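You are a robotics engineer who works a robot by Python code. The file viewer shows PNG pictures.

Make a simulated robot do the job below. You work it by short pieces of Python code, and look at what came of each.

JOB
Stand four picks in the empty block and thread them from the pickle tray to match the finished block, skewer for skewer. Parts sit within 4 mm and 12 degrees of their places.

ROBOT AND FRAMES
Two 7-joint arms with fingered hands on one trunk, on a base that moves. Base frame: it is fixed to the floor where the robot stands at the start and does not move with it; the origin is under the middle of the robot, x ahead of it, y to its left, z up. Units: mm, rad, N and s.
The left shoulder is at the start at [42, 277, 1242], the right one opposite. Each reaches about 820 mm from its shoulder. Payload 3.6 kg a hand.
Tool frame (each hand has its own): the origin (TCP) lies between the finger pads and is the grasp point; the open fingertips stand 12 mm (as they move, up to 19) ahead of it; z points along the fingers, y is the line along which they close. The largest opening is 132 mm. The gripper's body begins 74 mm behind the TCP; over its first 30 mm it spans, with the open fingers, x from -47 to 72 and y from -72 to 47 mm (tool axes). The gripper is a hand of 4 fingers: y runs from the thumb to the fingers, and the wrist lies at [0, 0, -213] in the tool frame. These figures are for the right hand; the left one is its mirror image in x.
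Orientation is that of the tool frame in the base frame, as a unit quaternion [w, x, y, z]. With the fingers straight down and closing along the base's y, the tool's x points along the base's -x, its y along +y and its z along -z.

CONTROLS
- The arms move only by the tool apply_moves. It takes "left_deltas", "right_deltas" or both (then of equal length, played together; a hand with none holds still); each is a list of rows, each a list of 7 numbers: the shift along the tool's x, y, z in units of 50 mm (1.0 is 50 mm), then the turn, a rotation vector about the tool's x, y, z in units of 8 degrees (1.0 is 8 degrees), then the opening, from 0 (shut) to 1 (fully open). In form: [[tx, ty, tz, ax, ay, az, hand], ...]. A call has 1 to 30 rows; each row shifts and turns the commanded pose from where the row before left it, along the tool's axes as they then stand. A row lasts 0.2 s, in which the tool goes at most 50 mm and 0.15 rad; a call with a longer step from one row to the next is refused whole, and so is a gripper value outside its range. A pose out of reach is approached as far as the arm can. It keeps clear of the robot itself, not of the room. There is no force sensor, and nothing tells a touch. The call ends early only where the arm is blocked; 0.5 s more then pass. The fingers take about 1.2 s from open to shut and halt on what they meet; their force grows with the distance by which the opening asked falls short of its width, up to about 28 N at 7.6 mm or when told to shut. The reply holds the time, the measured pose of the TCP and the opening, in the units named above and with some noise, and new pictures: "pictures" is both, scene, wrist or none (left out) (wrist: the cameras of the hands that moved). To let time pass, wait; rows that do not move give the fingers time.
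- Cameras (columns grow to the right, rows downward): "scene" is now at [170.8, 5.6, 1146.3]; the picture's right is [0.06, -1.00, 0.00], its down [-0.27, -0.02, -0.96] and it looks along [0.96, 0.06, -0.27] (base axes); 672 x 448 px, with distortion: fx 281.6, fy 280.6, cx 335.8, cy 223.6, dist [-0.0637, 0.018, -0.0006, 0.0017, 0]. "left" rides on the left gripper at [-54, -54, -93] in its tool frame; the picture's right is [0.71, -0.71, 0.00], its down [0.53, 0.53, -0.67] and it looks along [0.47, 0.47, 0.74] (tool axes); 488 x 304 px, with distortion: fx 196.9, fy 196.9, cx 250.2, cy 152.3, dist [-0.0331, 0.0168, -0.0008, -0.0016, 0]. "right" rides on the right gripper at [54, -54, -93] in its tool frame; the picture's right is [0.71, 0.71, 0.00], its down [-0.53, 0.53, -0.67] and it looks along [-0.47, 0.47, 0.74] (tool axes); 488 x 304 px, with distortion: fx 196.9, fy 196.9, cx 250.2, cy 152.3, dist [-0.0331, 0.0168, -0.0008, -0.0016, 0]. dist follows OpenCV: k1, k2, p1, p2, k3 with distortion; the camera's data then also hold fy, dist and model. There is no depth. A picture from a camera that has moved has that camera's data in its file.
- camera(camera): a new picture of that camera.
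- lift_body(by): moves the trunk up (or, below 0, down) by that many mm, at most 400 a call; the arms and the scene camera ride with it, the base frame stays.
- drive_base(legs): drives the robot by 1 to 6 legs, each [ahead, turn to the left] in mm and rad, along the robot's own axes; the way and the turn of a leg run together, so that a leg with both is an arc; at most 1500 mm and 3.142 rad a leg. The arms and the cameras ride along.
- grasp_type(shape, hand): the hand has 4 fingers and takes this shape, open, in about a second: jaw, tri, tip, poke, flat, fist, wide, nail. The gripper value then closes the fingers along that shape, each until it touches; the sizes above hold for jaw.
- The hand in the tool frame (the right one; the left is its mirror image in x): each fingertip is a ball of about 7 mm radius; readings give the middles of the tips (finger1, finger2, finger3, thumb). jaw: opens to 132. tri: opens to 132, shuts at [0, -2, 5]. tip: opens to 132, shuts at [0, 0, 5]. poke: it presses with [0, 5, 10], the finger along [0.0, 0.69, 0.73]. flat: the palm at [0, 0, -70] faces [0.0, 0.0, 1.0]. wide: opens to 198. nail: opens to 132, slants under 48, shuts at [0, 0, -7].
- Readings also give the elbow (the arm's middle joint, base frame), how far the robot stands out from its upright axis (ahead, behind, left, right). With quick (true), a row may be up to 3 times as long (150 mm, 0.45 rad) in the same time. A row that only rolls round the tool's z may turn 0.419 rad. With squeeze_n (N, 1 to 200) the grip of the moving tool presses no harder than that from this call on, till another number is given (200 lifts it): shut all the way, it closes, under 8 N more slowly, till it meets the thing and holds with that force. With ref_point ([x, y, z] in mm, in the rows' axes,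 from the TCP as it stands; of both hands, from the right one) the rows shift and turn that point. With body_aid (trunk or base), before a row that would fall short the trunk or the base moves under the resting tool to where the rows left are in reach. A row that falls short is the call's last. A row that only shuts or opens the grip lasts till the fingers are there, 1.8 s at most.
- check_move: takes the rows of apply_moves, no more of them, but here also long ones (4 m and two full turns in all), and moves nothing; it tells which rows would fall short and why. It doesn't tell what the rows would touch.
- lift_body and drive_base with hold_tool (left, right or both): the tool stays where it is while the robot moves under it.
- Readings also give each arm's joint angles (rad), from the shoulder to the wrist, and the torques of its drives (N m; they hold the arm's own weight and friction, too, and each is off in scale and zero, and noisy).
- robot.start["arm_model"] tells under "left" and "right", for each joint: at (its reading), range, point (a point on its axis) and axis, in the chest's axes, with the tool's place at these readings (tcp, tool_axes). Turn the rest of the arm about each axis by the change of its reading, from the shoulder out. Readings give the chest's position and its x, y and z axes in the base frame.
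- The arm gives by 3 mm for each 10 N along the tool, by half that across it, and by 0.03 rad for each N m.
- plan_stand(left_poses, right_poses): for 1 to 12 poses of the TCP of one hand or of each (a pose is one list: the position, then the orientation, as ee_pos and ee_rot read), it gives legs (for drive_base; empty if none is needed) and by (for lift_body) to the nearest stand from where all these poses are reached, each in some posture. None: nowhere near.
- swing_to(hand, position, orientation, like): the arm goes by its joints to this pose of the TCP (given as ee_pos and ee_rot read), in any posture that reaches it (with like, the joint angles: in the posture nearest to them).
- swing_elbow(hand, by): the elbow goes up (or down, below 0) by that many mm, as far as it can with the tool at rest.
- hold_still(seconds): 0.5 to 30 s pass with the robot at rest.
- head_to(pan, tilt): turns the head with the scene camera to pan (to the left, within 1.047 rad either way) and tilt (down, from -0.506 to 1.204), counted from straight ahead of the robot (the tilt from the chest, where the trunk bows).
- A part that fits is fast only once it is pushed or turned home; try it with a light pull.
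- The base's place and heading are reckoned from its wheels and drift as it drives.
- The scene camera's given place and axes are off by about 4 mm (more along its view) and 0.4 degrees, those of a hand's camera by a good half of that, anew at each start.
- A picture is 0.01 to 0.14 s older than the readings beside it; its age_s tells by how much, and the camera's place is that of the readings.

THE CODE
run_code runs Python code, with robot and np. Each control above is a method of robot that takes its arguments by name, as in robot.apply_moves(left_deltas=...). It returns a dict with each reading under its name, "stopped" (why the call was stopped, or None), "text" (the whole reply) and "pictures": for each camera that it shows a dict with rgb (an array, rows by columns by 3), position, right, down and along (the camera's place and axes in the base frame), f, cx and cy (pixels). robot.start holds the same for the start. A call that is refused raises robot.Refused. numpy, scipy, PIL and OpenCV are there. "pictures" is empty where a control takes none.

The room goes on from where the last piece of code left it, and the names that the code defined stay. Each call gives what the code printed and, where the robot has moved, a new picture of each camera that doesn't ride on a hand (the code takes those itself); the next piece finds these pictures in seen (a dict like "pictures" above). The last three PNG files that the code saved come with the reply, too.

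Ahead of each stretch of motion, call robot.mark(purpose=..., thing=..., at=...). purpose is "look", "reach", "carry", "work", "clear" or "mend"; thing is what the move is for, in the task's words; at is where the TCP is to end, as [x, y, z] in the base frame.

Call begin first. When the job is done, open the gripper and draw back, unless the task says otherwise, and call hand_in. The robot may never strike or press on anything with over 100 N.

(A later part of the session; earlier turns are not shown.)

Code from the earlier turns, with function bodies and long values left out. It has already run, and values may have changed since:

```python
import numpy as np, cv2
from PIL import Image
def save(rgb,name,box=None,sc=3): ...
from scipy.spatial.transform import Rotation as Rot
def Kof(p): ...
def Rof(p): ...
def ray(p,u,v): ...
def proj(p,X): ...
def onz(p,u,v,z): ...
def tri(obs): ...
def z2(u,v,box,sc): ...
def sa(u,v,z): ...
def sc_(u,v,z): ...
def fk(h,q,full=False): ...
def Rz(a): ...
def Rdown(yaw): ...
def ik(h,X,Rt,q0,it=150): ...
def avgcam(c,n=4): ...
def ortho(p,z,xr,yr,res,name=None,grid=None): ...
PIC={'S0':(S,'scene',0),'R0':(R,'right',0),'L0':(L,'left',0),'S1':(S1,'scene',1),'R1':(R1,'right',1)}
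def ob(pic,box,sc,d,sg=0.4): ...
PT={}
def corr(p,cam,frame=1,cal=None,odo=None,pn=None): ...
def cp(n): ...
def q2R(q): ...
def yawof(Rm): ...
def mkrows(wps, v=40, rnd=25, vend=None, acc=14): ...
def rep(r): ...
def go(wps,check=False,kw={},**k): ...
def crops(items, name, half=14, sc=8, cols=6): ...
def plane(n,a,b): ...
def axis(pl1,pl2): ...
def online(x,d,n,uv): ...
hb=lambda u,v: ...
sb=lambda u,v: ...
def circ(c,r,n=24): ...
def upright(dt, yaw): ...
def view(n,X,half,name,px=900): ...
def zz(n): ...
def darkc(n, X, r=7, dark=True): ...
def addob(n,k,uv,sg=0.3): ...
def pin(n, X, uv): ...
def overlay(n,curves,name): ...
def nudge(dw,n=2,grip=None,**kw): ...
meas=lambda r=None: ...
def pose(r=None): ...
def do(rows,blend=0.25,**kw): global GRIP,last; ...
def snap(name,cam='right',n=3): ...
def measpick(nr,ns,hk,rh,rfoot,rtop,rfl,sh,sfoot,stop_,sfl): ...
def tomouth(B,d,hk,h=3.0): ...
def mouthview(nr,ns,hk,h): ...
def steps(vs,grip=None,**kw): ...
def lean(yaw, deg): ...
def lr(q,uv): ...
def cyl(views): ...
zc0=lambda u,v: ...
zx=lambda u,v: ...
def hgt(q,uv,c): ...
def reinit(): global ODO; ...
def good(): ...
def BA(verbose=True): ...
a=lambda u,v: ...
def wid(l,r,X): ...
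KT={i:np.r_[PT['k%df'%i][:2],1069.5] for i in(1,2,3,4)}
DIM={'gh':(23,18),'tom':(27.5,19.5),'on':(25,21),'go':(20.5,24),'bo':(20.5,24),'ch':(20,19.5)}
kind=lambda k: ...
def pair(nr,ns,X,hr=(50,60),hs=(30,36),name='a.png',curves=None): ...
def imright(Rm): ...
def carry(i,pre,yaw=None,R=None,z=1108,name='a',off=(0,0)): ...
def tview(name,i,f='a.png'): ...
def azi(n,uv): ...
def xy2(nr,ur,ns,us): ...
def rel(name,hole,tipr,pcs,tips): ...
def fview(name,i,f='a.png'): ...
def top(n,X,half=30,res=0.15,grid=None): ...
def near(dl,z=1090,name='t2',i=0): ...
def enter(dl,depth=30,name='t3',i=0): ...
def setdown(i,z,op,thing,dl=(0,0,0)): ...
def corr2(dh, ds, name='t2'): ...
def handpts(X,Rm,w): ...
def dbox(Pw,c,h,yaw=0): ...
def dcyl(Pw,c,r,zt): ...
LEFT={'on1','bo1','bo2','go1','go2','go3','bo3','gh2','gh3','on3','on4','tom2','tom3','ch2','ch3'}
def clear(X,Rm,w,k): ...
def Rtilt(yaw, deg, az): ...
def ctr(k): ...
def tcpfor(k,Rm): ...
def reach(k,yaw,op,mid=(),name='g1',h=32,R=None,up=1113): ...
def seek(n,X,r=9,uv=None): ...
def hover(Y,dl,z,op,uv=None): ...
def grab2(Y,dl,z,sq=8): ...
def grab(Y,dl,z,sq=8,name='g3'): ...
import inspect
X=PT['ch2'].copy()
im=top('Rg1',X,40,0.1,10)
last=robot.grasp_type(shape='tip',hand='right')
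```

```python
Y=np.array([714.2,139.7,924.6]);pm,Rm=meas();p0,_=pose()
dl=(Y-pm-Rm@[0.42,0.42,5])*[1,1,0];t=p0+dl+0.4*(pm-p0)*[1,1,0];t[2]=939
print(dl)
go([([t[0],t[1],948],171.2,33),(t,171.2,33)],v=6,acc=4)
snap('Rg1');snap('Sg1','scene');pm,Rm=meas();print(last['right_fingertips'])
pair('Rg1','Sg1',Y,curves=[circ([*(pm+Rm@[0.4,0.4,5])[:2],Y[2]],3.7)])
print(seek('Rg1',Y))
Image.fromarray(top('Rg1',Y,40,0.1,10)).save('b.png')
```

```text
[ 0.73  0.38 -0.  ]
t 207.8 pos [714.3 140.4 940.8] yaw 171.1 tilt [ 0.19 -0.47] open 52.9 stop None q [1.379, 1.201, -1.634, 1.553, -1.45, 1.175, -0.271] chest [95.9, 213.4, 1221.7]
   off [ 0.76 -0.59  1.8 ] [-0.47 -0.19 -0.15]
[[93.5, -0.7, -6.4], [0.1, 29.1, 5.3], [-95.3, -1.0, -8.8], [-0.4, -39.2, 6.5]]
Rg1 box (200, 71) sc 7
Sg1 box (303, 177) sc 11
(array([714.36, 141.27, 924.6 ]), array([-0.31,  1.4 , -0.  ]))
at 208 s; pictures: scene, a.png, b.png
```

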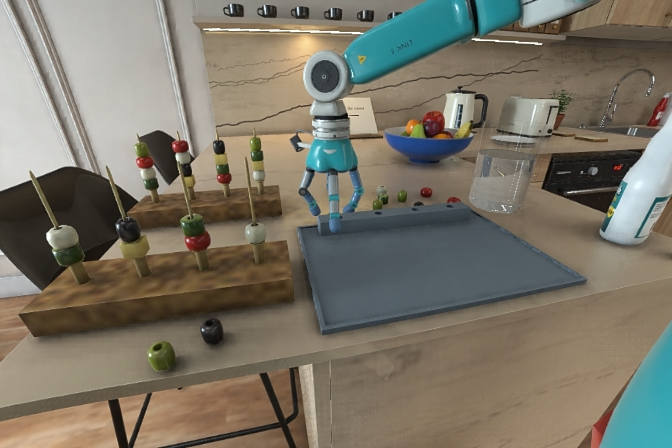

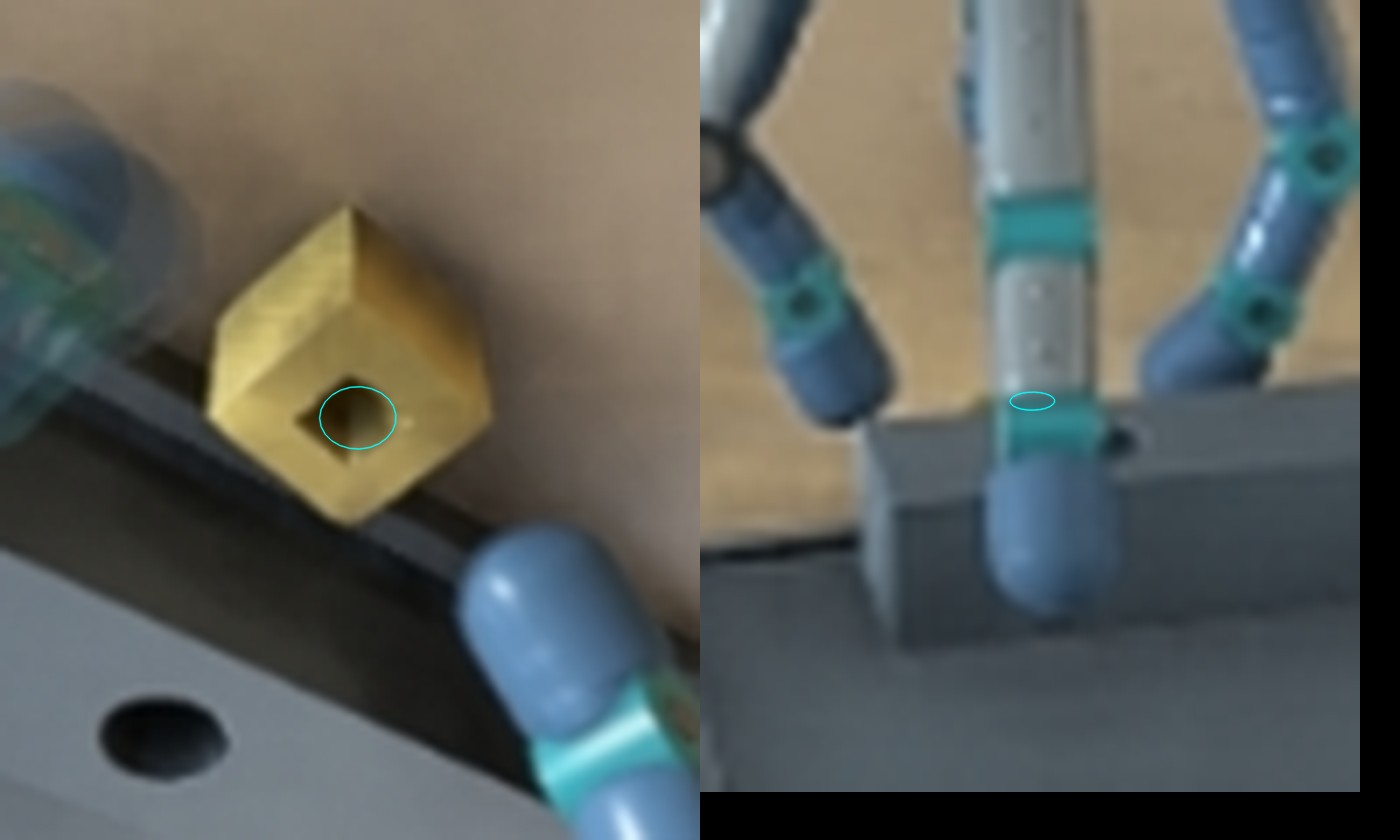

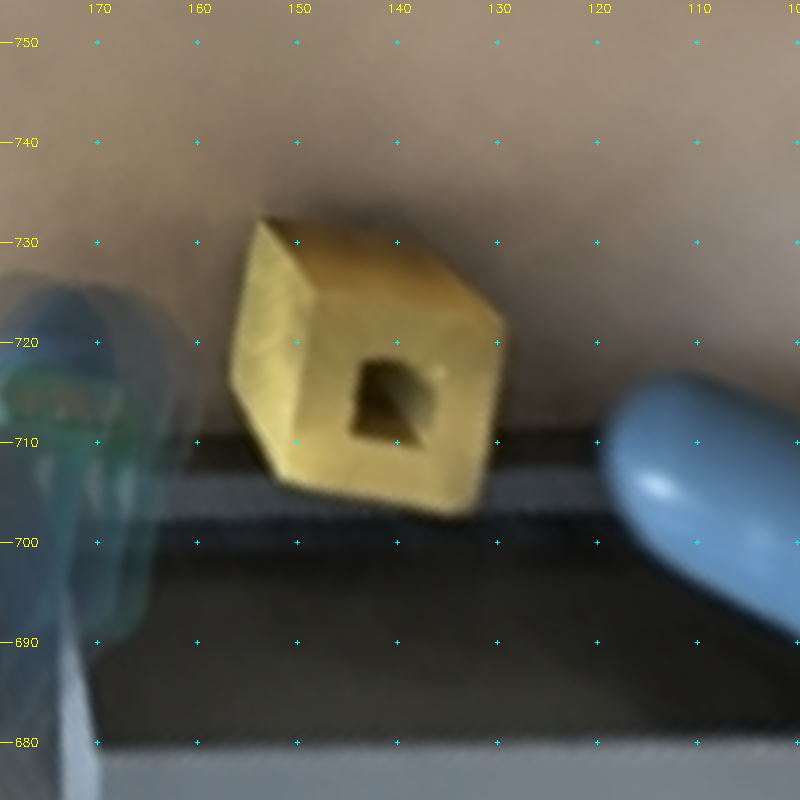

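```python
r=robot.camera(camera='right');print({k:r[k] for k in r if k not in('pictures','text')} )
snap('Rg1');snap('Sg1','scene');pm,Rm=meas()
pair('Rg1','Sg1',Y,curves=[circ([*(pm+Rm@[0.4,0.4,5])[:2],Y[2]],3.7)])
```

```text
{'stopped': None, 'taken': ''}
Rg1 box (201, 71) sc 7
Sg1 box (303, 177) sc 11
at 208 s; pictures: a.png
```

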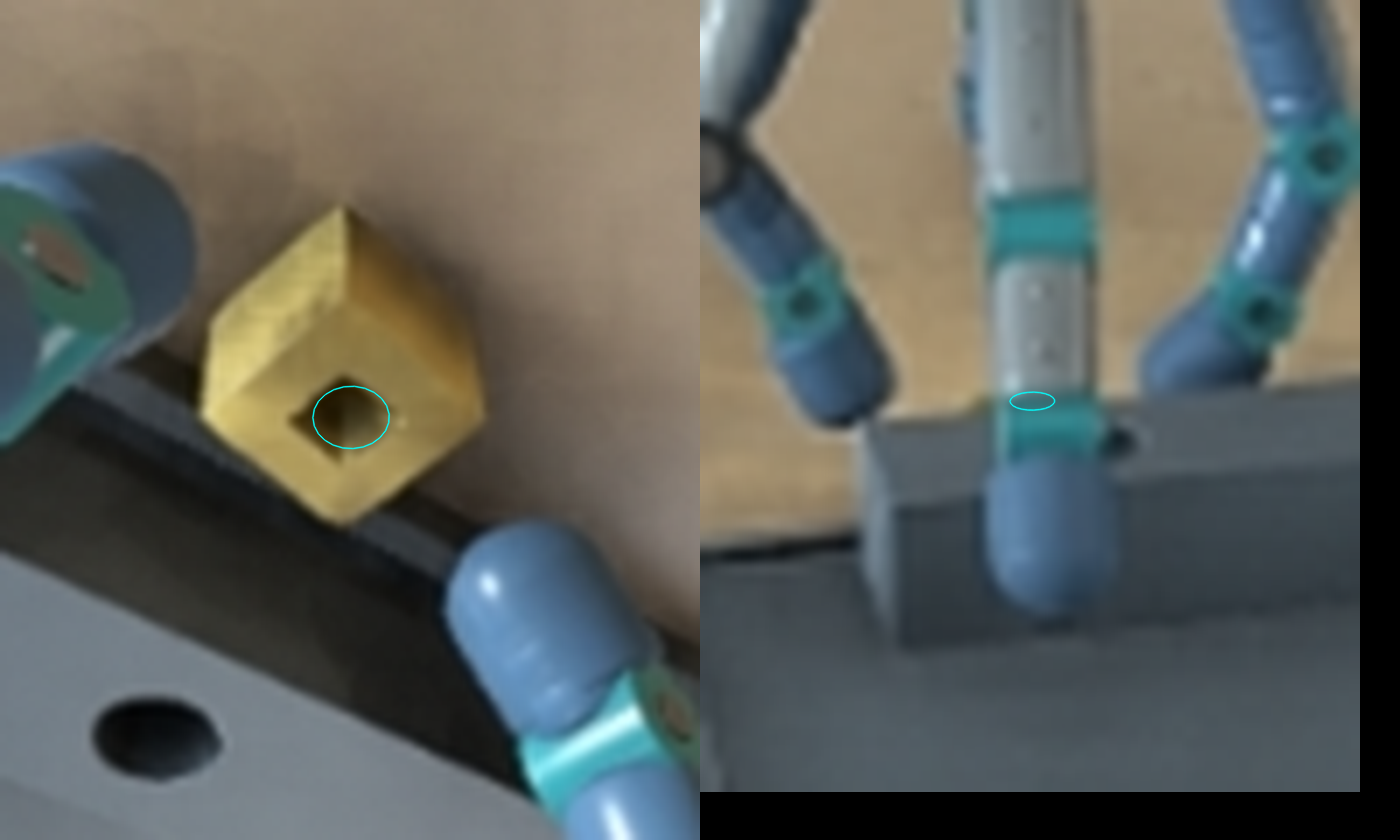

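```python
p0,_=pose();t=p0+[-0.3,0.0,0];t[2]=922.8
go([([t[0],t[1],p0[2]-5],None,None),(t,None,None)],v=7,acc=4);snap('Rg2');snap('Sg2','scene');print(last['right_fingertips'])
pm,Rm=meas();pair('Rg2','Sg2',Y,curves=[circ([*(pm+Rm@[0.4,0.4,5])[:2],Y[2]],3.7)])
Image.fromarray(top('Rg2',Y,40,0.1,10)).save('b.png')
```

```text
t 209.2 pos [712.8 139.5 923.5] yaw 171.1 tilt [ 0.19 -0.47] open 31.9 stop None q [1.351, 1.18, -1.639, 1.536, -1.464, 1.147, -0.272] chest [95.8, 213.4, 1221.7]
   off [-0.63 -1.34  0.7 ] [-0.36 -0.14 -0.11]
[[90.3, 0.5, -4.4], [-0.4, 24.0, 4.7], [-96.0, -0.1, -9.8], [0.2, -22.8, 6.7]]
Rg2 box (200, 88) sc 7
Sg2 box (303, 177) sc 11
at 209 s; pictures: scene, a.png, b.png
```

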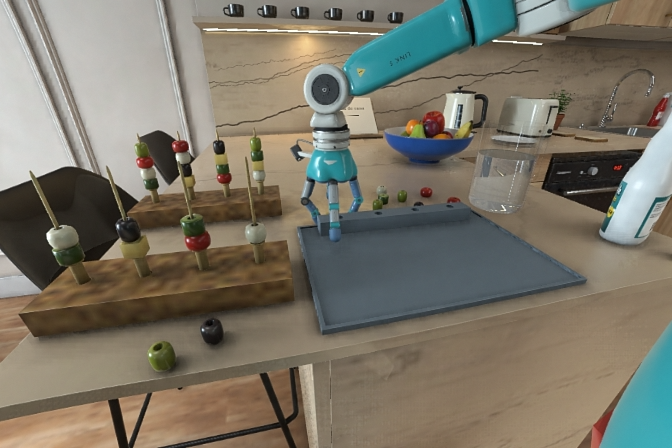

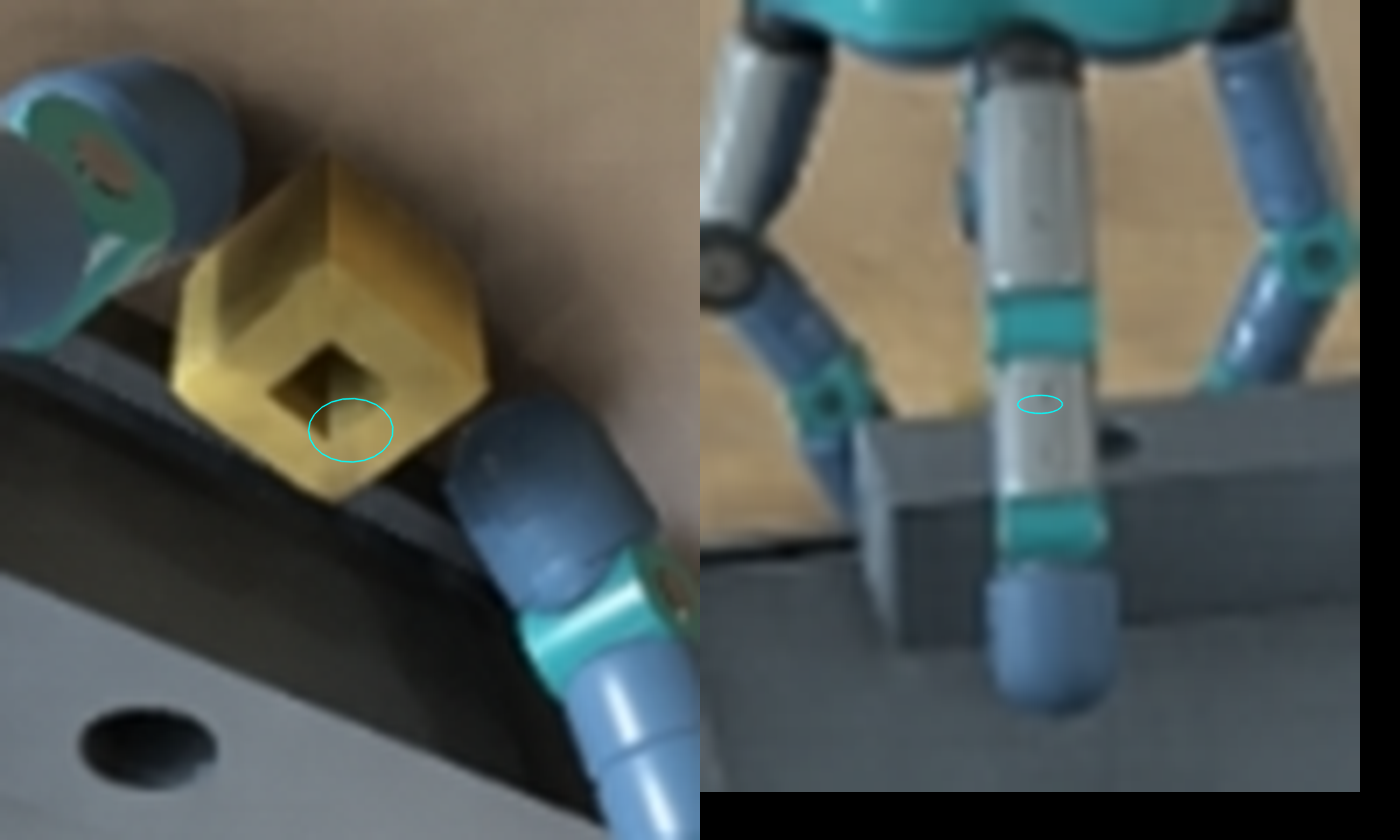

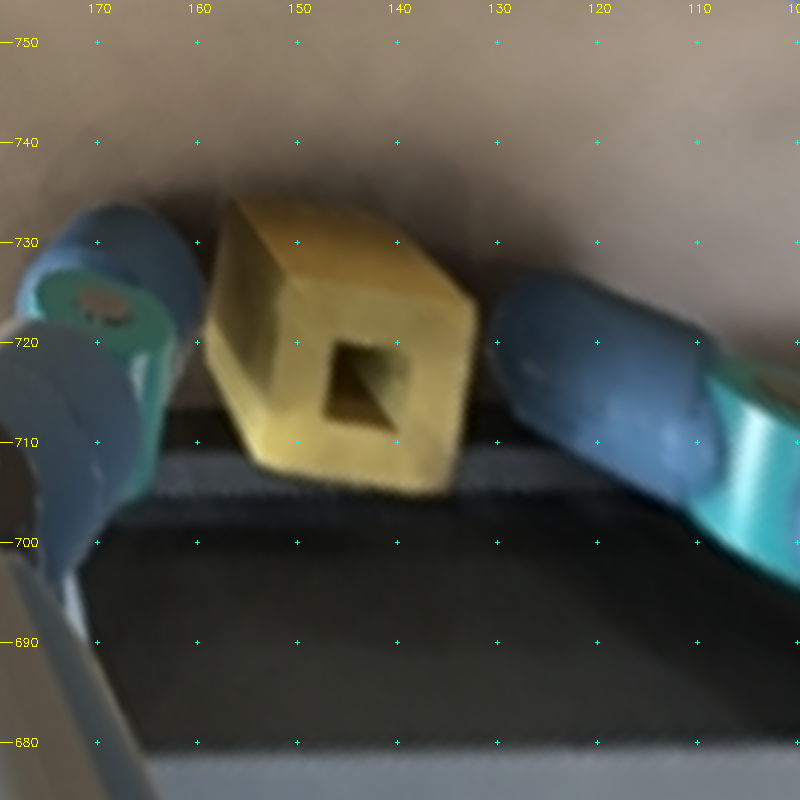

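```python
for n,uv in(('Rg1',(201+157/7,71+738/7)),('Rg2',(200+148/7,88+748/7))):
    h=darkc(n,uv,14);print(n,onz(cp(n),*h,935),cp(n)['position'],PIC[n][0]['tcp'][0])
cor={'Rg1':[(344,313),(486,414),(343,525),(203,412)],'Rg2':[(329,267),(489,384),(331,503),(171,383)]}
org={'Rg1':(201,71),'Rg2':(200,88)}
for n in cor:
    for z in(921,923,925):
        Q=np.array([onz(cp(n),*z2(u,v,org[n],7),z) for u,v in cor[n]]);print(n,z,Q.mean(0),np.linalg.norm(Q-np.roll(Q,1,0),axis=1))
n='Rg2';pm,Rm=PIC[n][0]['tcp'];tp=PIC[n][0]['tips']
view(n,Y,(50,60),'a.png',840)
overlay(n,[circ(pm+Rm@tp[i],7) for i in(1,3)]+[np.array([pm+Rm@tp[1],pm+Rm@tp[3]])],'a.png')
```

```text
Rg1 [674.07 136.64 935.  ] [ 777.31  187.26 1033.45] [714.3 140.4 940.8]
Rg2 [675.69 136.56 935.  ] [ 777.11  186.46 1015.35] [712.8 139.5 923.5]
Rg1 921 [712.02 138.73 921.  ] [18.05 18.38 20.34 20.33]
Rg1 923 [713.18 139.6  923.  ] [17.73 18.06 19.98 19.97]
Rg1 925 [714.34 140.46 925.  ] [17.4  17.73 19.61 19.6 ]
Rg2 921 [713.56 141.47 921.  ] [18.64 18.81 20.32 20.41]
Rg2 923 [714.91 142.43 923.  ] [18.25 18.42 19.89 19.98]
Rg2 925 [716.25 143.38 925.  ] [17.85 18.02 19.46 19.55]
Rg2 box (200, 88) sc 7
at 209 s; pictures: a.png
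```

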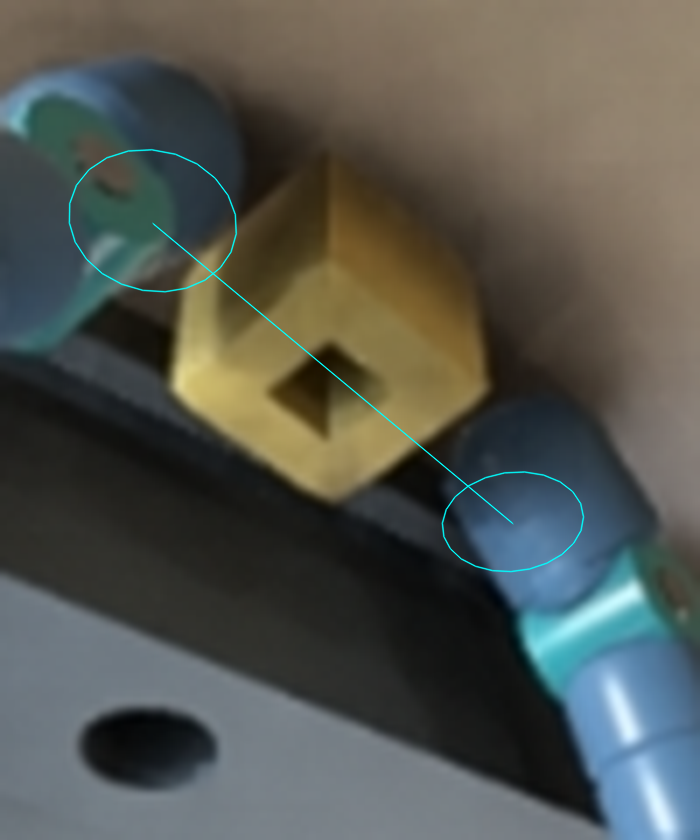

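```python
n='Rt4';pm,Rm=PIC[n][0]['tcp'];tp=PIC[n][0]['tips'];print(tp)
view(n,pm,(58,60),'b.png',840)
overlay(n,[circ(pm+Rm@tp[i],7) for i in range(4)]+[np.array([pm+Rm@tp[1],pm+Rm@tp[3]])],'b.png')
```

```text
[[ 23.2   0.2   4.5]
 [  0.2  22.8   4.9]
 [-21.7  -0.2   5.1]
 [  0.2 -21.9   5.2]]
Rt4 box (193, 84) sc 7
at 209 s; pictures: b.png
```

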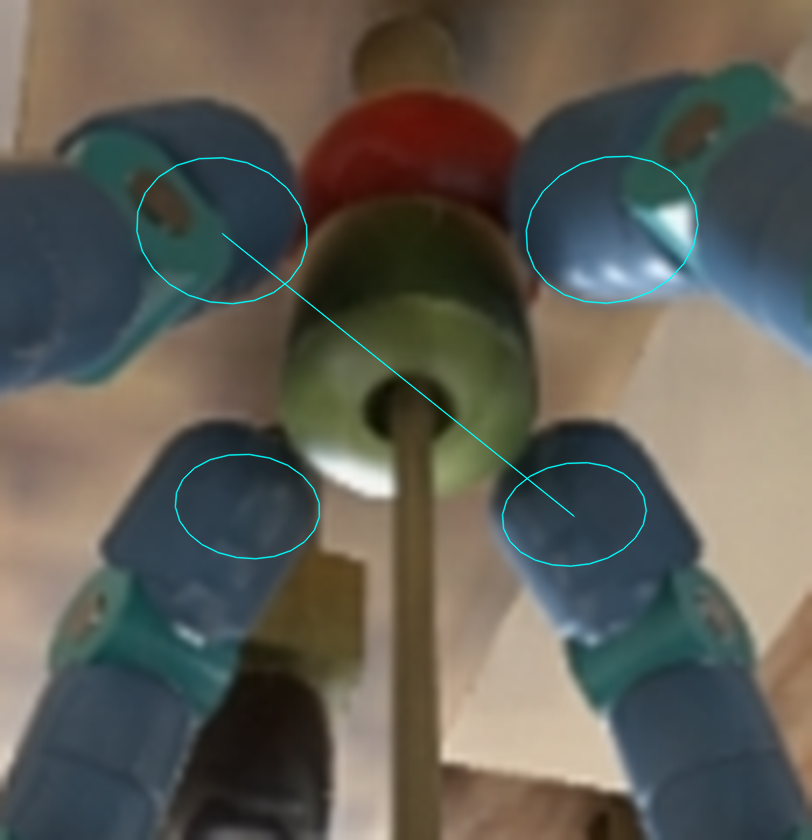

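```python
offs=[];rots=[]
for n,(p,cam,_) in PIC.items():
    if cam=='right' and 'tcp' in p:
        q=cp(n);pm,Rm=p['tcp'];offs.append(Rm.T@(np.array(q['position'])-pm));rots.append(Rm.T@np.c_[q['right'],q['down'],q['along']])
offs=np.array(offs);print(len(offs),offs.mean(0),offs.std(0))
CO=np.median(offs,0);CR=Rot.from_matrix(np.array(rots)).mean().as_matrix()
def camtcp(n):
    q=cp(n);Rm=Rot.from_matrix(np.c_[q['right'],q['down'],q['along']]@CR.T).as_matrix();return np.array(q['position'])-Rm@CO,Rm
pc,Rc=camtcp('Rg2');print(pc,yawof(Rc),np.degrees(Rc[:2,2]))
for z in(922,923,924,925):
    Q=np.array([onz(cp('Rg2'),*z2(u,v,(200,88),7),z) for u,v in cor['Rg2']]).mean(0);print(z,Rc.T@(Q-pc),Q-pc)
n='Rg2';tp=PIC[n][0]['tips'];view(n,Y,(50,60),'a.png',840)
overlay(n,[circ(pc+Rc@tp[i],7) for i in(1,3)]+[np.array([pc+Rc@tp[1],pc+Rc@tp[3]])],'a.png')
```

```text
35 [ 54.52 -53.83 -92.62] [0.84 1.02 0.87]
[715.35 141.01 922.96] 171.10611598323754 [ 0.23 -0.55]
922 [-1.25 -0.76  0.95] [-1.11  0.94 -0.96]
923 [-0.65 -1.33 -0.05] [-0.44  1.41  0.04]
924 [-0.06 -1.89 -1.06] [0.23 1.89 1.04]
925 [ 0.54 -2.46 -2.06] [0.91 2.37 2.04]
Rg2 box (200, 88) sc 7
at 209 s; pictures: a.png
```

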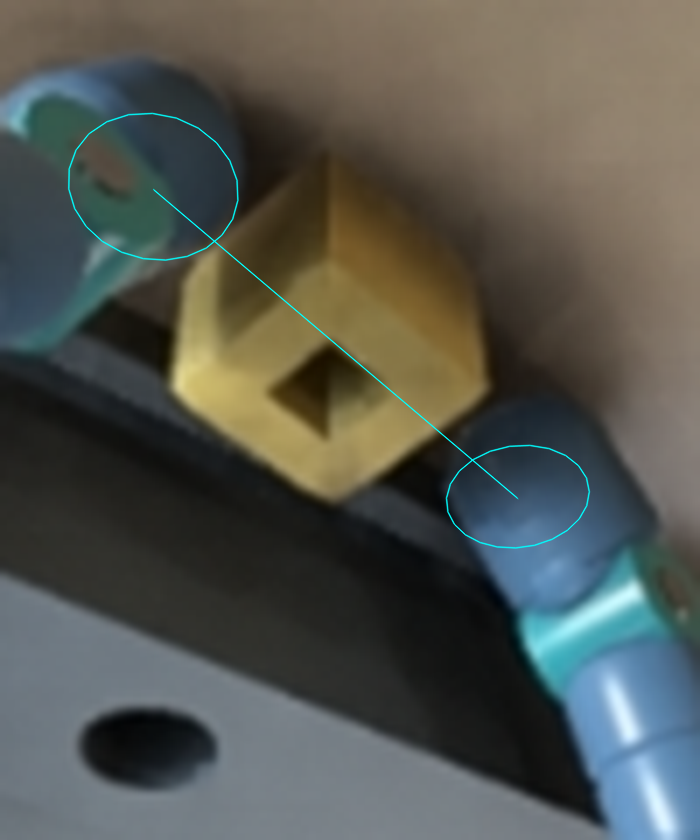

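```python
do([[0,0,0,0,0,0,0.0]],squeeze_n=8);print(last['right_fingertips'])
snap('Rg3');pc,Rc=camtcp('Rg3');pair('Rg2','Rg3',Y,hs=(50,60),curves=None)
Image.fromarray(top('Rg3',np.array([715,141,923.5]),40,0.1,10)).save('b.png');print(pc,yawof(Rc))
```

```text
t 210.8 pos [713.  139.1 923.1] yaw 171.1 tilt [ 0.19 -0.47] open 16.5 stop None q [1.349, 1.18, -1.639, 1.536, -1.466, 1.145, -0.272] chest [96.0, 213.4, 1221.7]
   off [-0.27 -1.4   0.13] [-0.27 -0.11 -0.08]
[[86.6, 0.2, -2.5], [-0.6, 16.8, 5.1], [-88.5, 0.0, -4.2], [0.2, -12.8, 5.6]]
Rg2 box (200, 88) sc 7
Rg3 box (199, 88) sc 7
[715.5  140.62 922.59] 171.06660736566317
at 211 s; pictures: scene, a.png, b.png
```

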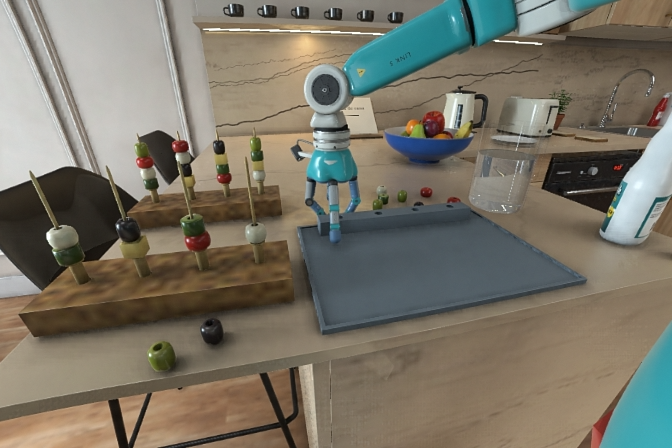

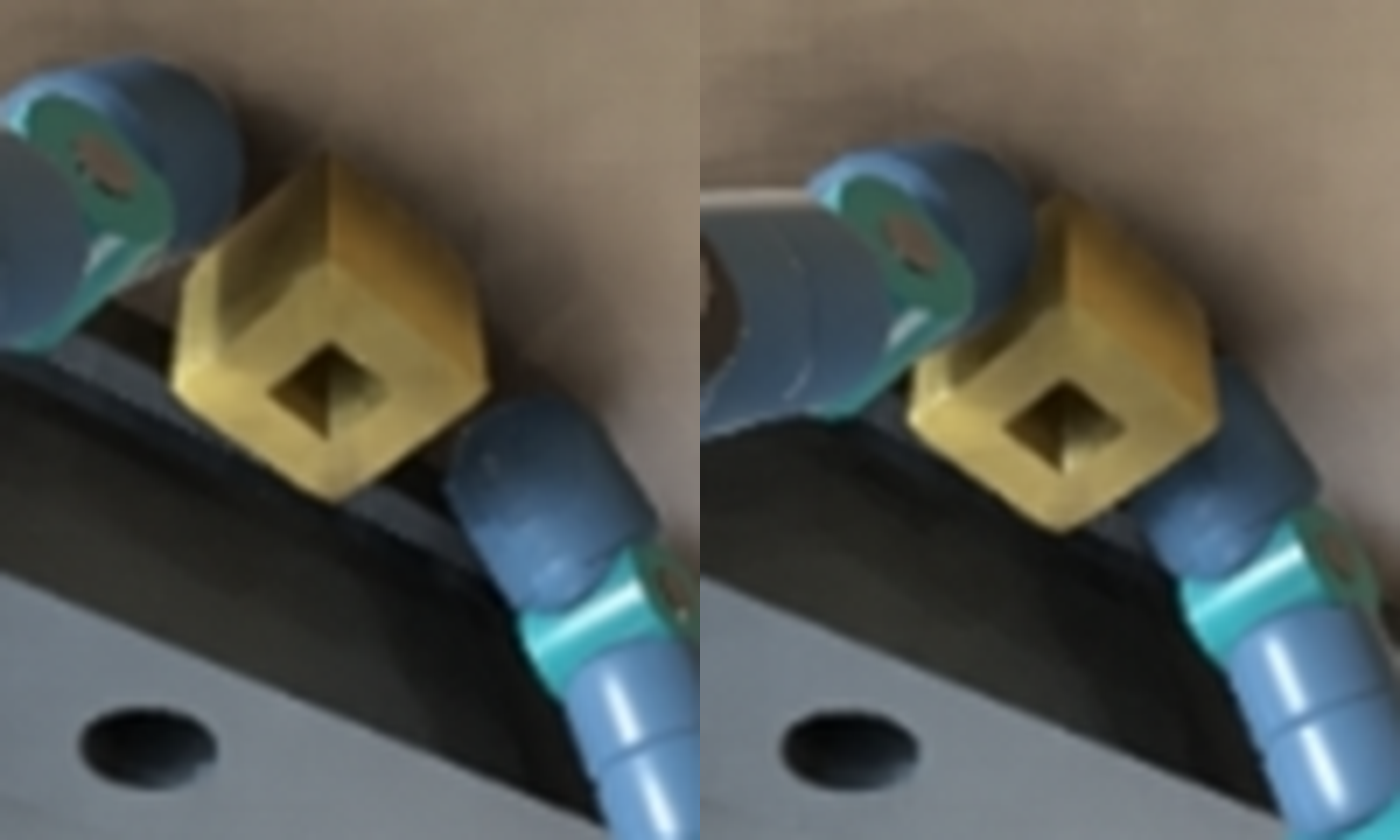

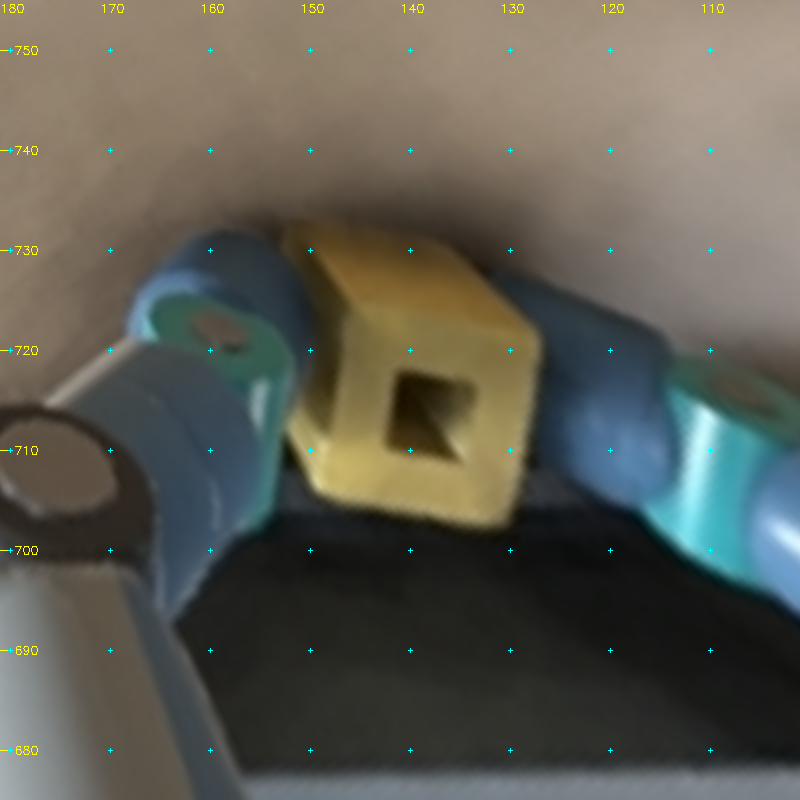

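```python
LEFT.discard('ch2');p0,_=pose()
robot.mark(purpose='carry',thing='cheese cube',at=[556.,264.,1009.])
ok=carry(4,[(p0+[0,0,45],None,None,12),((650,170,1075),177,None,32),((575,205,1122),180.8,None,32)],yaw=180.8,name='t1',z=1111,off=(0.8,1.1))
if ok:tview('t1',4)
```

```text
t 214.2 pos [ 557.   265.9 1114.6] yaw -179.5 tilt [ 0.12 -0.11] open 16.5 stop None q [1.772, 1.065, -1.485, 1.897, -1.25, 1.459, 0.126] chest [96.1, 213.3, 1221.8]
   off [0.64 0.1  3.6 ] [-0.11 -0.12 -0.34]
[[80.9, 0.0, 1.4], [-0.6, 16.8, 5.1], [-75.4, -0.1, 4.2], [0.2, -12.8, 5.6]]
Rt1 box (213, 80) sc 10
St1 box (205, 84) sc 10
at 214 s; pictures: scene, a.png
```

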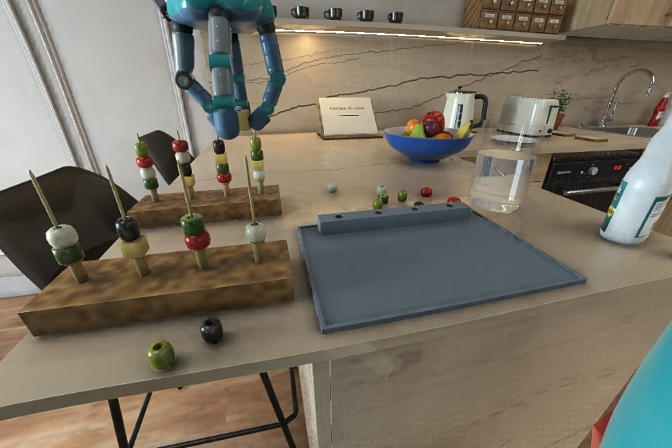

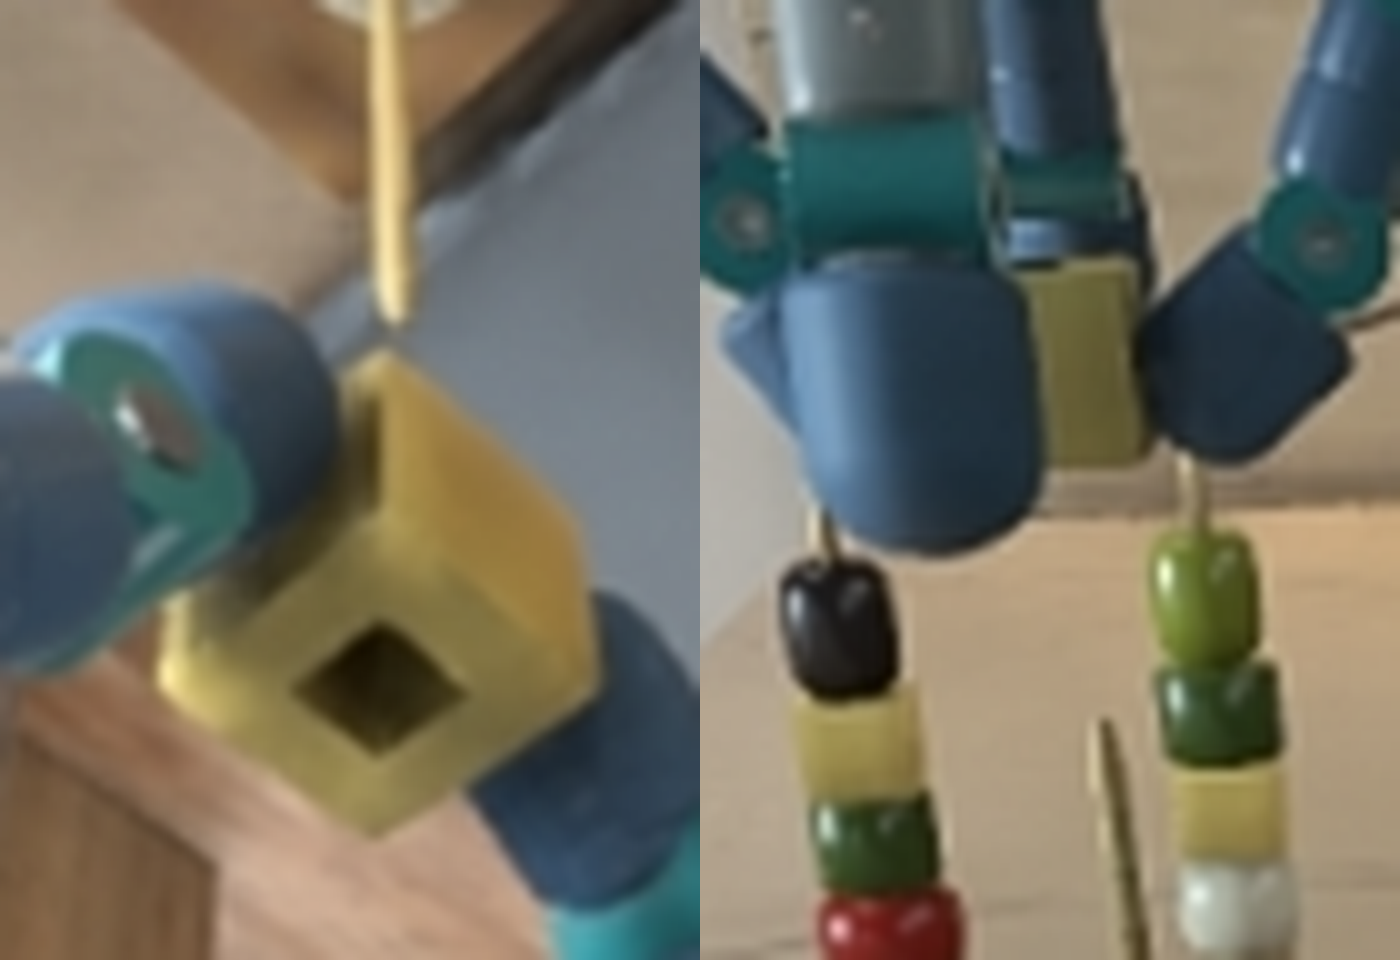

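```python
q=cp('St1');c=np.array([556,264,1103.]);Dx=10*(proj(q,c+[-10,-10,0])-proj(q,c));print(Dx)
dl=rel('t1',(380,688),(398,322),(1141-Dx[0],362-Dx[1]),(1103,717))
print(camtcp('Rt1')[0])
```

```text
[97.53  6.56]
piece [558.78 265.  ] z(hand top, scene mid) [1114.91 1105.01] tip [560.08 264.05] [1072.56 1068.72] piece-tcp(tool) [ 1.78  0.91 -0.3 ] shift [ 1.3  -0.95]
[ 559.3   266.82 1112.45]
at 214 s; pictures: none, as the robot has not moved
```

```python
near(dl,1090.5)
```

```text
t 215.4 pos [ 558.9  264.8 1090.6] yaw -179.4 tilt [0. 0.] open 16.5 stop None q [1.731, 1.058, -1.503, 1.911, -1.293, 1.421, 0.133] chest [96.1, 213.4, 1221.8]
   off [ 0.94 -0.1   0.1 ] [ 0.03  0.03 -0.14]
Rt2 box (212, 78) sc 10
St2 box (209, 108) sc 10
at 215 s; pictures: scene, a.png
```

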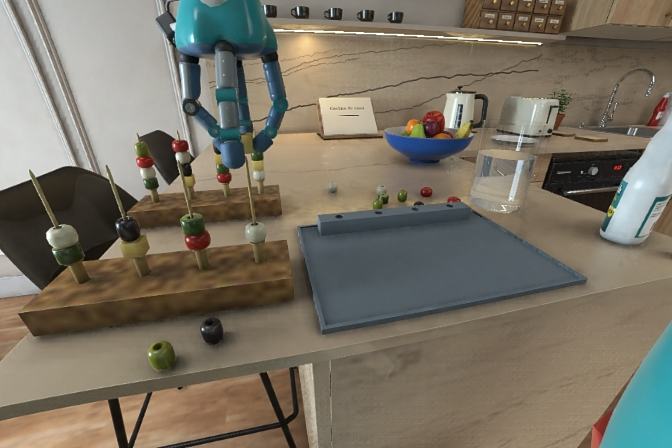

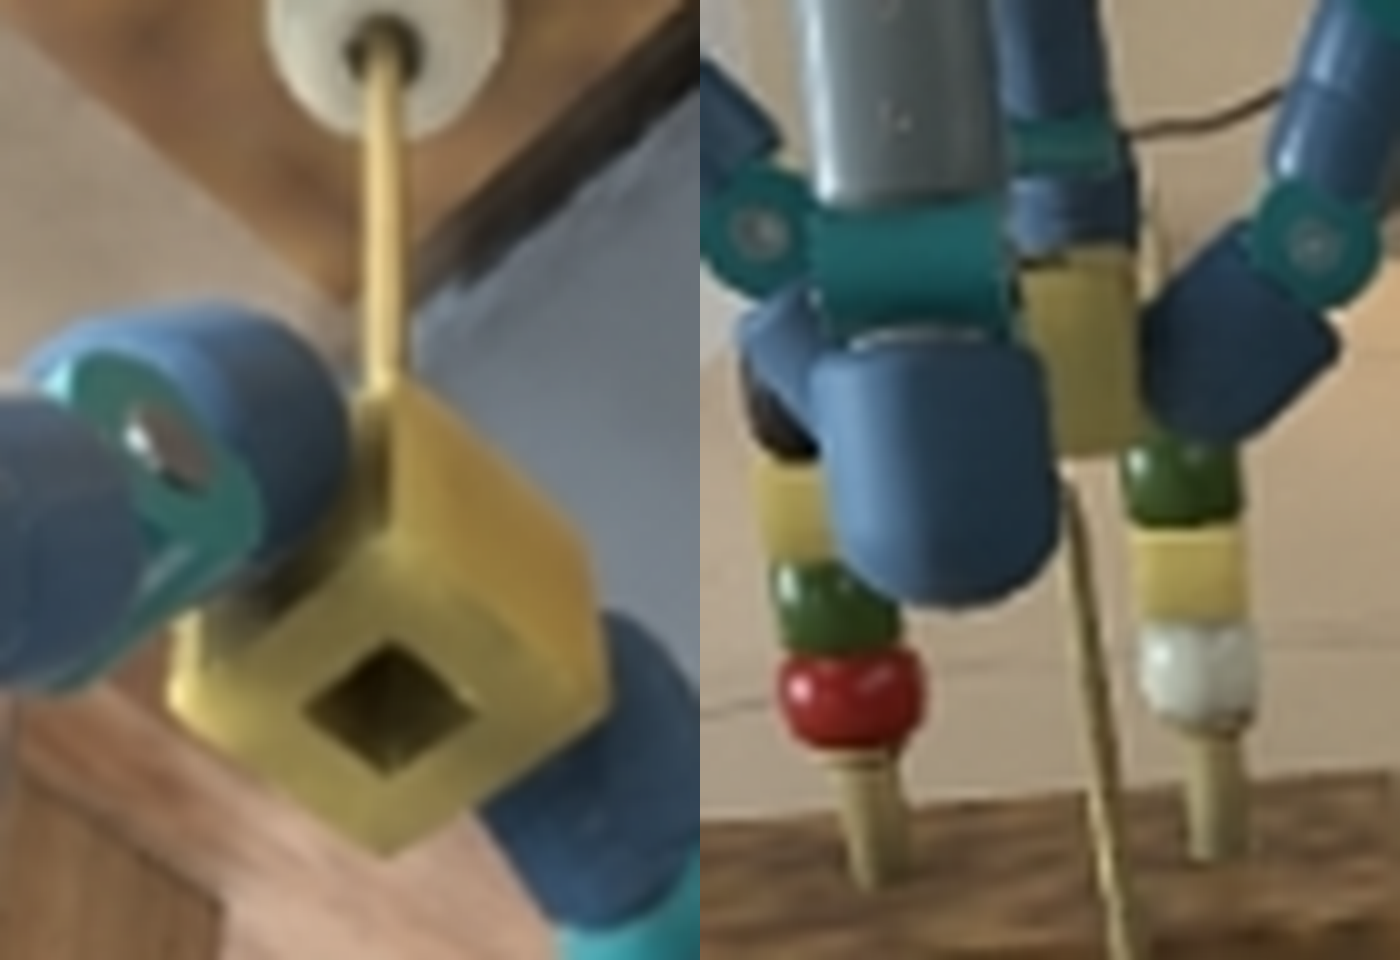

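```python
enter(corr2(-4,4)*0.8,31)
```

```text
shift [-0.88 -0.49  0.  ]
t 217.0 pos [ 558.7  265.5 1058.7] yaw -179.4 tilt [0. 0.] open 16.5 stop None q [1.698, 1.042, -1.546, 1.929, -1.344, 1.36, 0.15] chest [96.2, 213.4, 1221.5]
   off [ 1.21  1.02 -0.83] [ 0.02  0.02 -0.11]
Rt3 box (213, 75) sc 10
St3 box (212, 137) sc 10
at 217 s; pictures: scene, a.png
```

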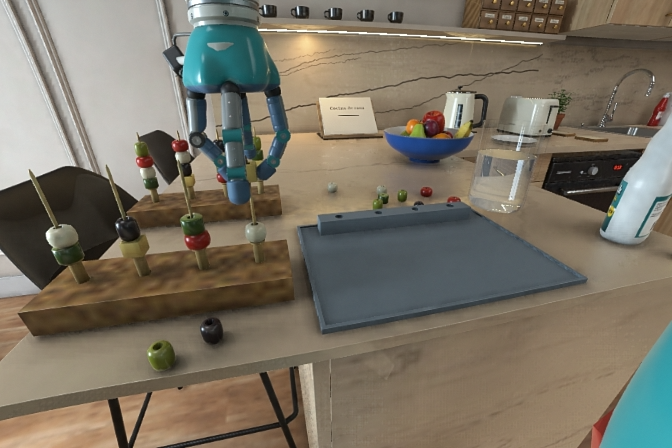

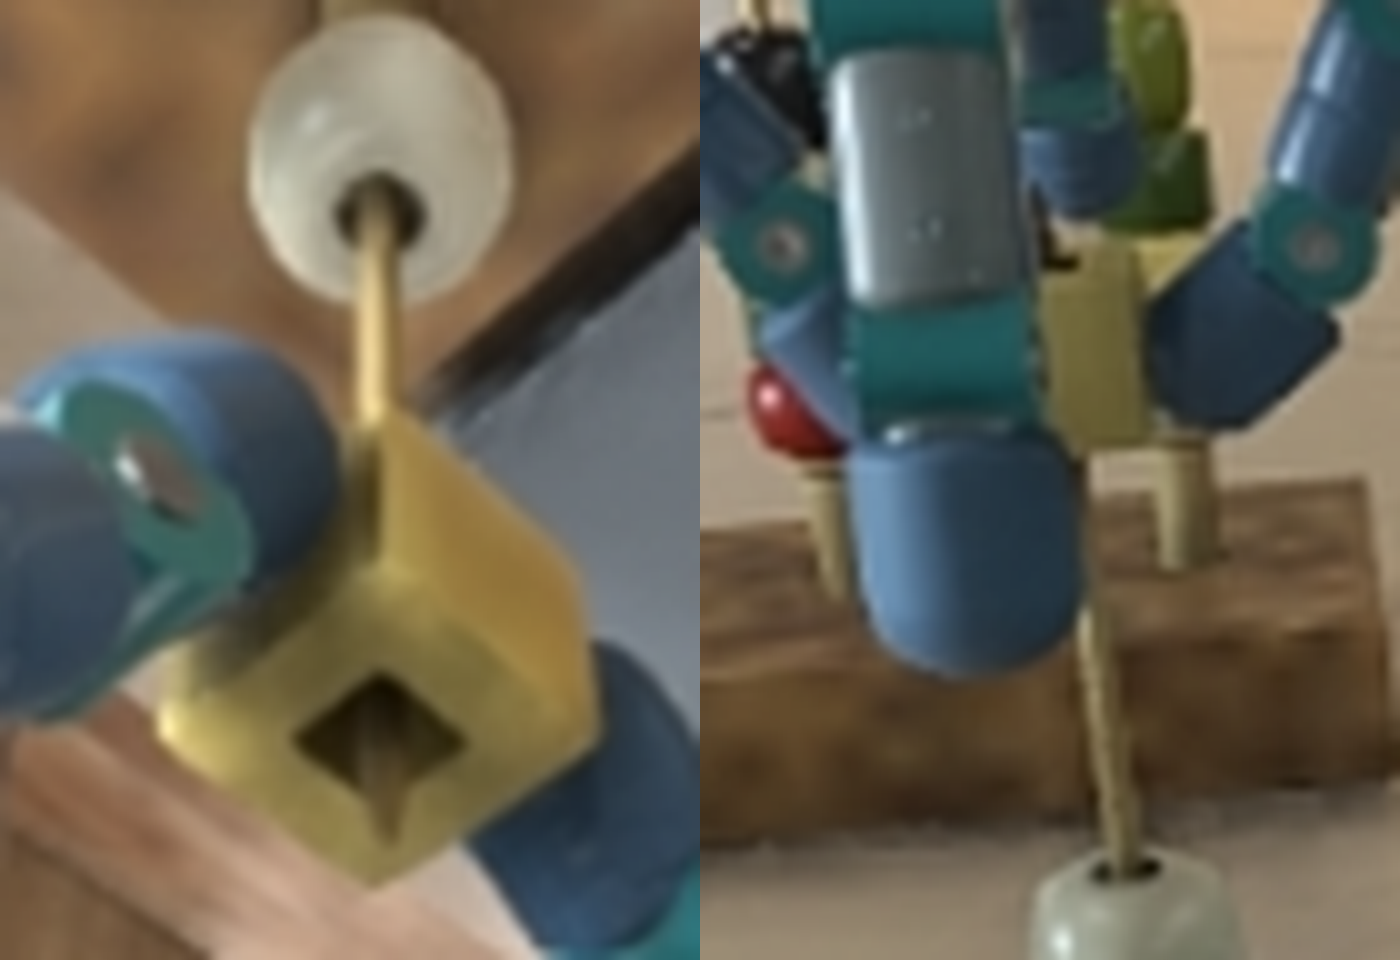

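```python
q=cp('St3');save(PIC['St3'][0]['rgb'],'a.png',(170,90,300,230),7)
def onx(q,u,v,x):
    a=onz(q,u,v,1000.);o=np.array(q['position']);return o+(a-o)*(x-o[0])/(a[0]-o[0])
print(proj(q,KT[3]),proj(q,KT[4]),PIC['St3'][0]['tcp'][0])
```

```text
[176.9  159.29] [244.63 155.03] [ 558.7  265.5 1058.7]
at 217 s; pictures: a.png
```

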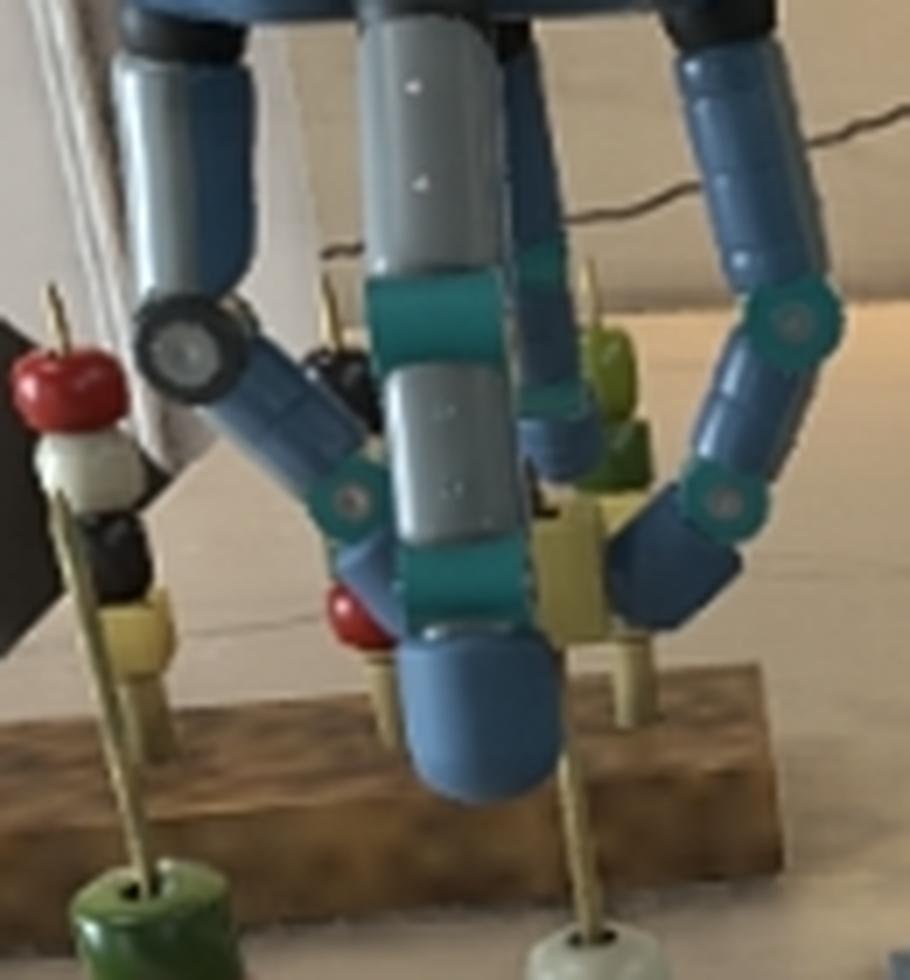

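```python
setdown(4,1009.3,28,'cheese cube');print(last['right_fingertips'])
Image.fromarray(top('Rt4',np.array([558,264,1009.5]),40,0.1,10)).save('b.png')
```

```text
t 218.5 pos [ 557.9  263.5 1007.9] yaw -179.4 tilt [0. 0.] open 16.5 stop None q [1.609, 1.004, -1.59, 1.936, -1.45, 1.281, 0.183] chest [96.1, 213.5, 1221.5]
   off [ 0.11 -1.23 -1.4 ] [ 0.02  0.02 -0.08]
t 220.0 pos [ 558.   263.3 1008. ] yaw -179.4 tilt [0. 0.] open 26.8 stop None q [1.609, 1.004, -1.59, 1.936, -1.449, 1.283, 0.183] chest [96.1, 213.4, 1221.5]
   off [ 0.18 -1.13 -0.95] [ 0.01  0.01 -0.06]
Rt4 box (190, 74) sc 6
St4 box (193, 124) sc 6
[[95.4, -0.4, -9.0], [-0.4, 20.0, 5.0], [-94.7, -0.3, -8.0], [-0.1, -20.6, 4.9]]
at 220 s; pictures: scene, a.png, b.png
```

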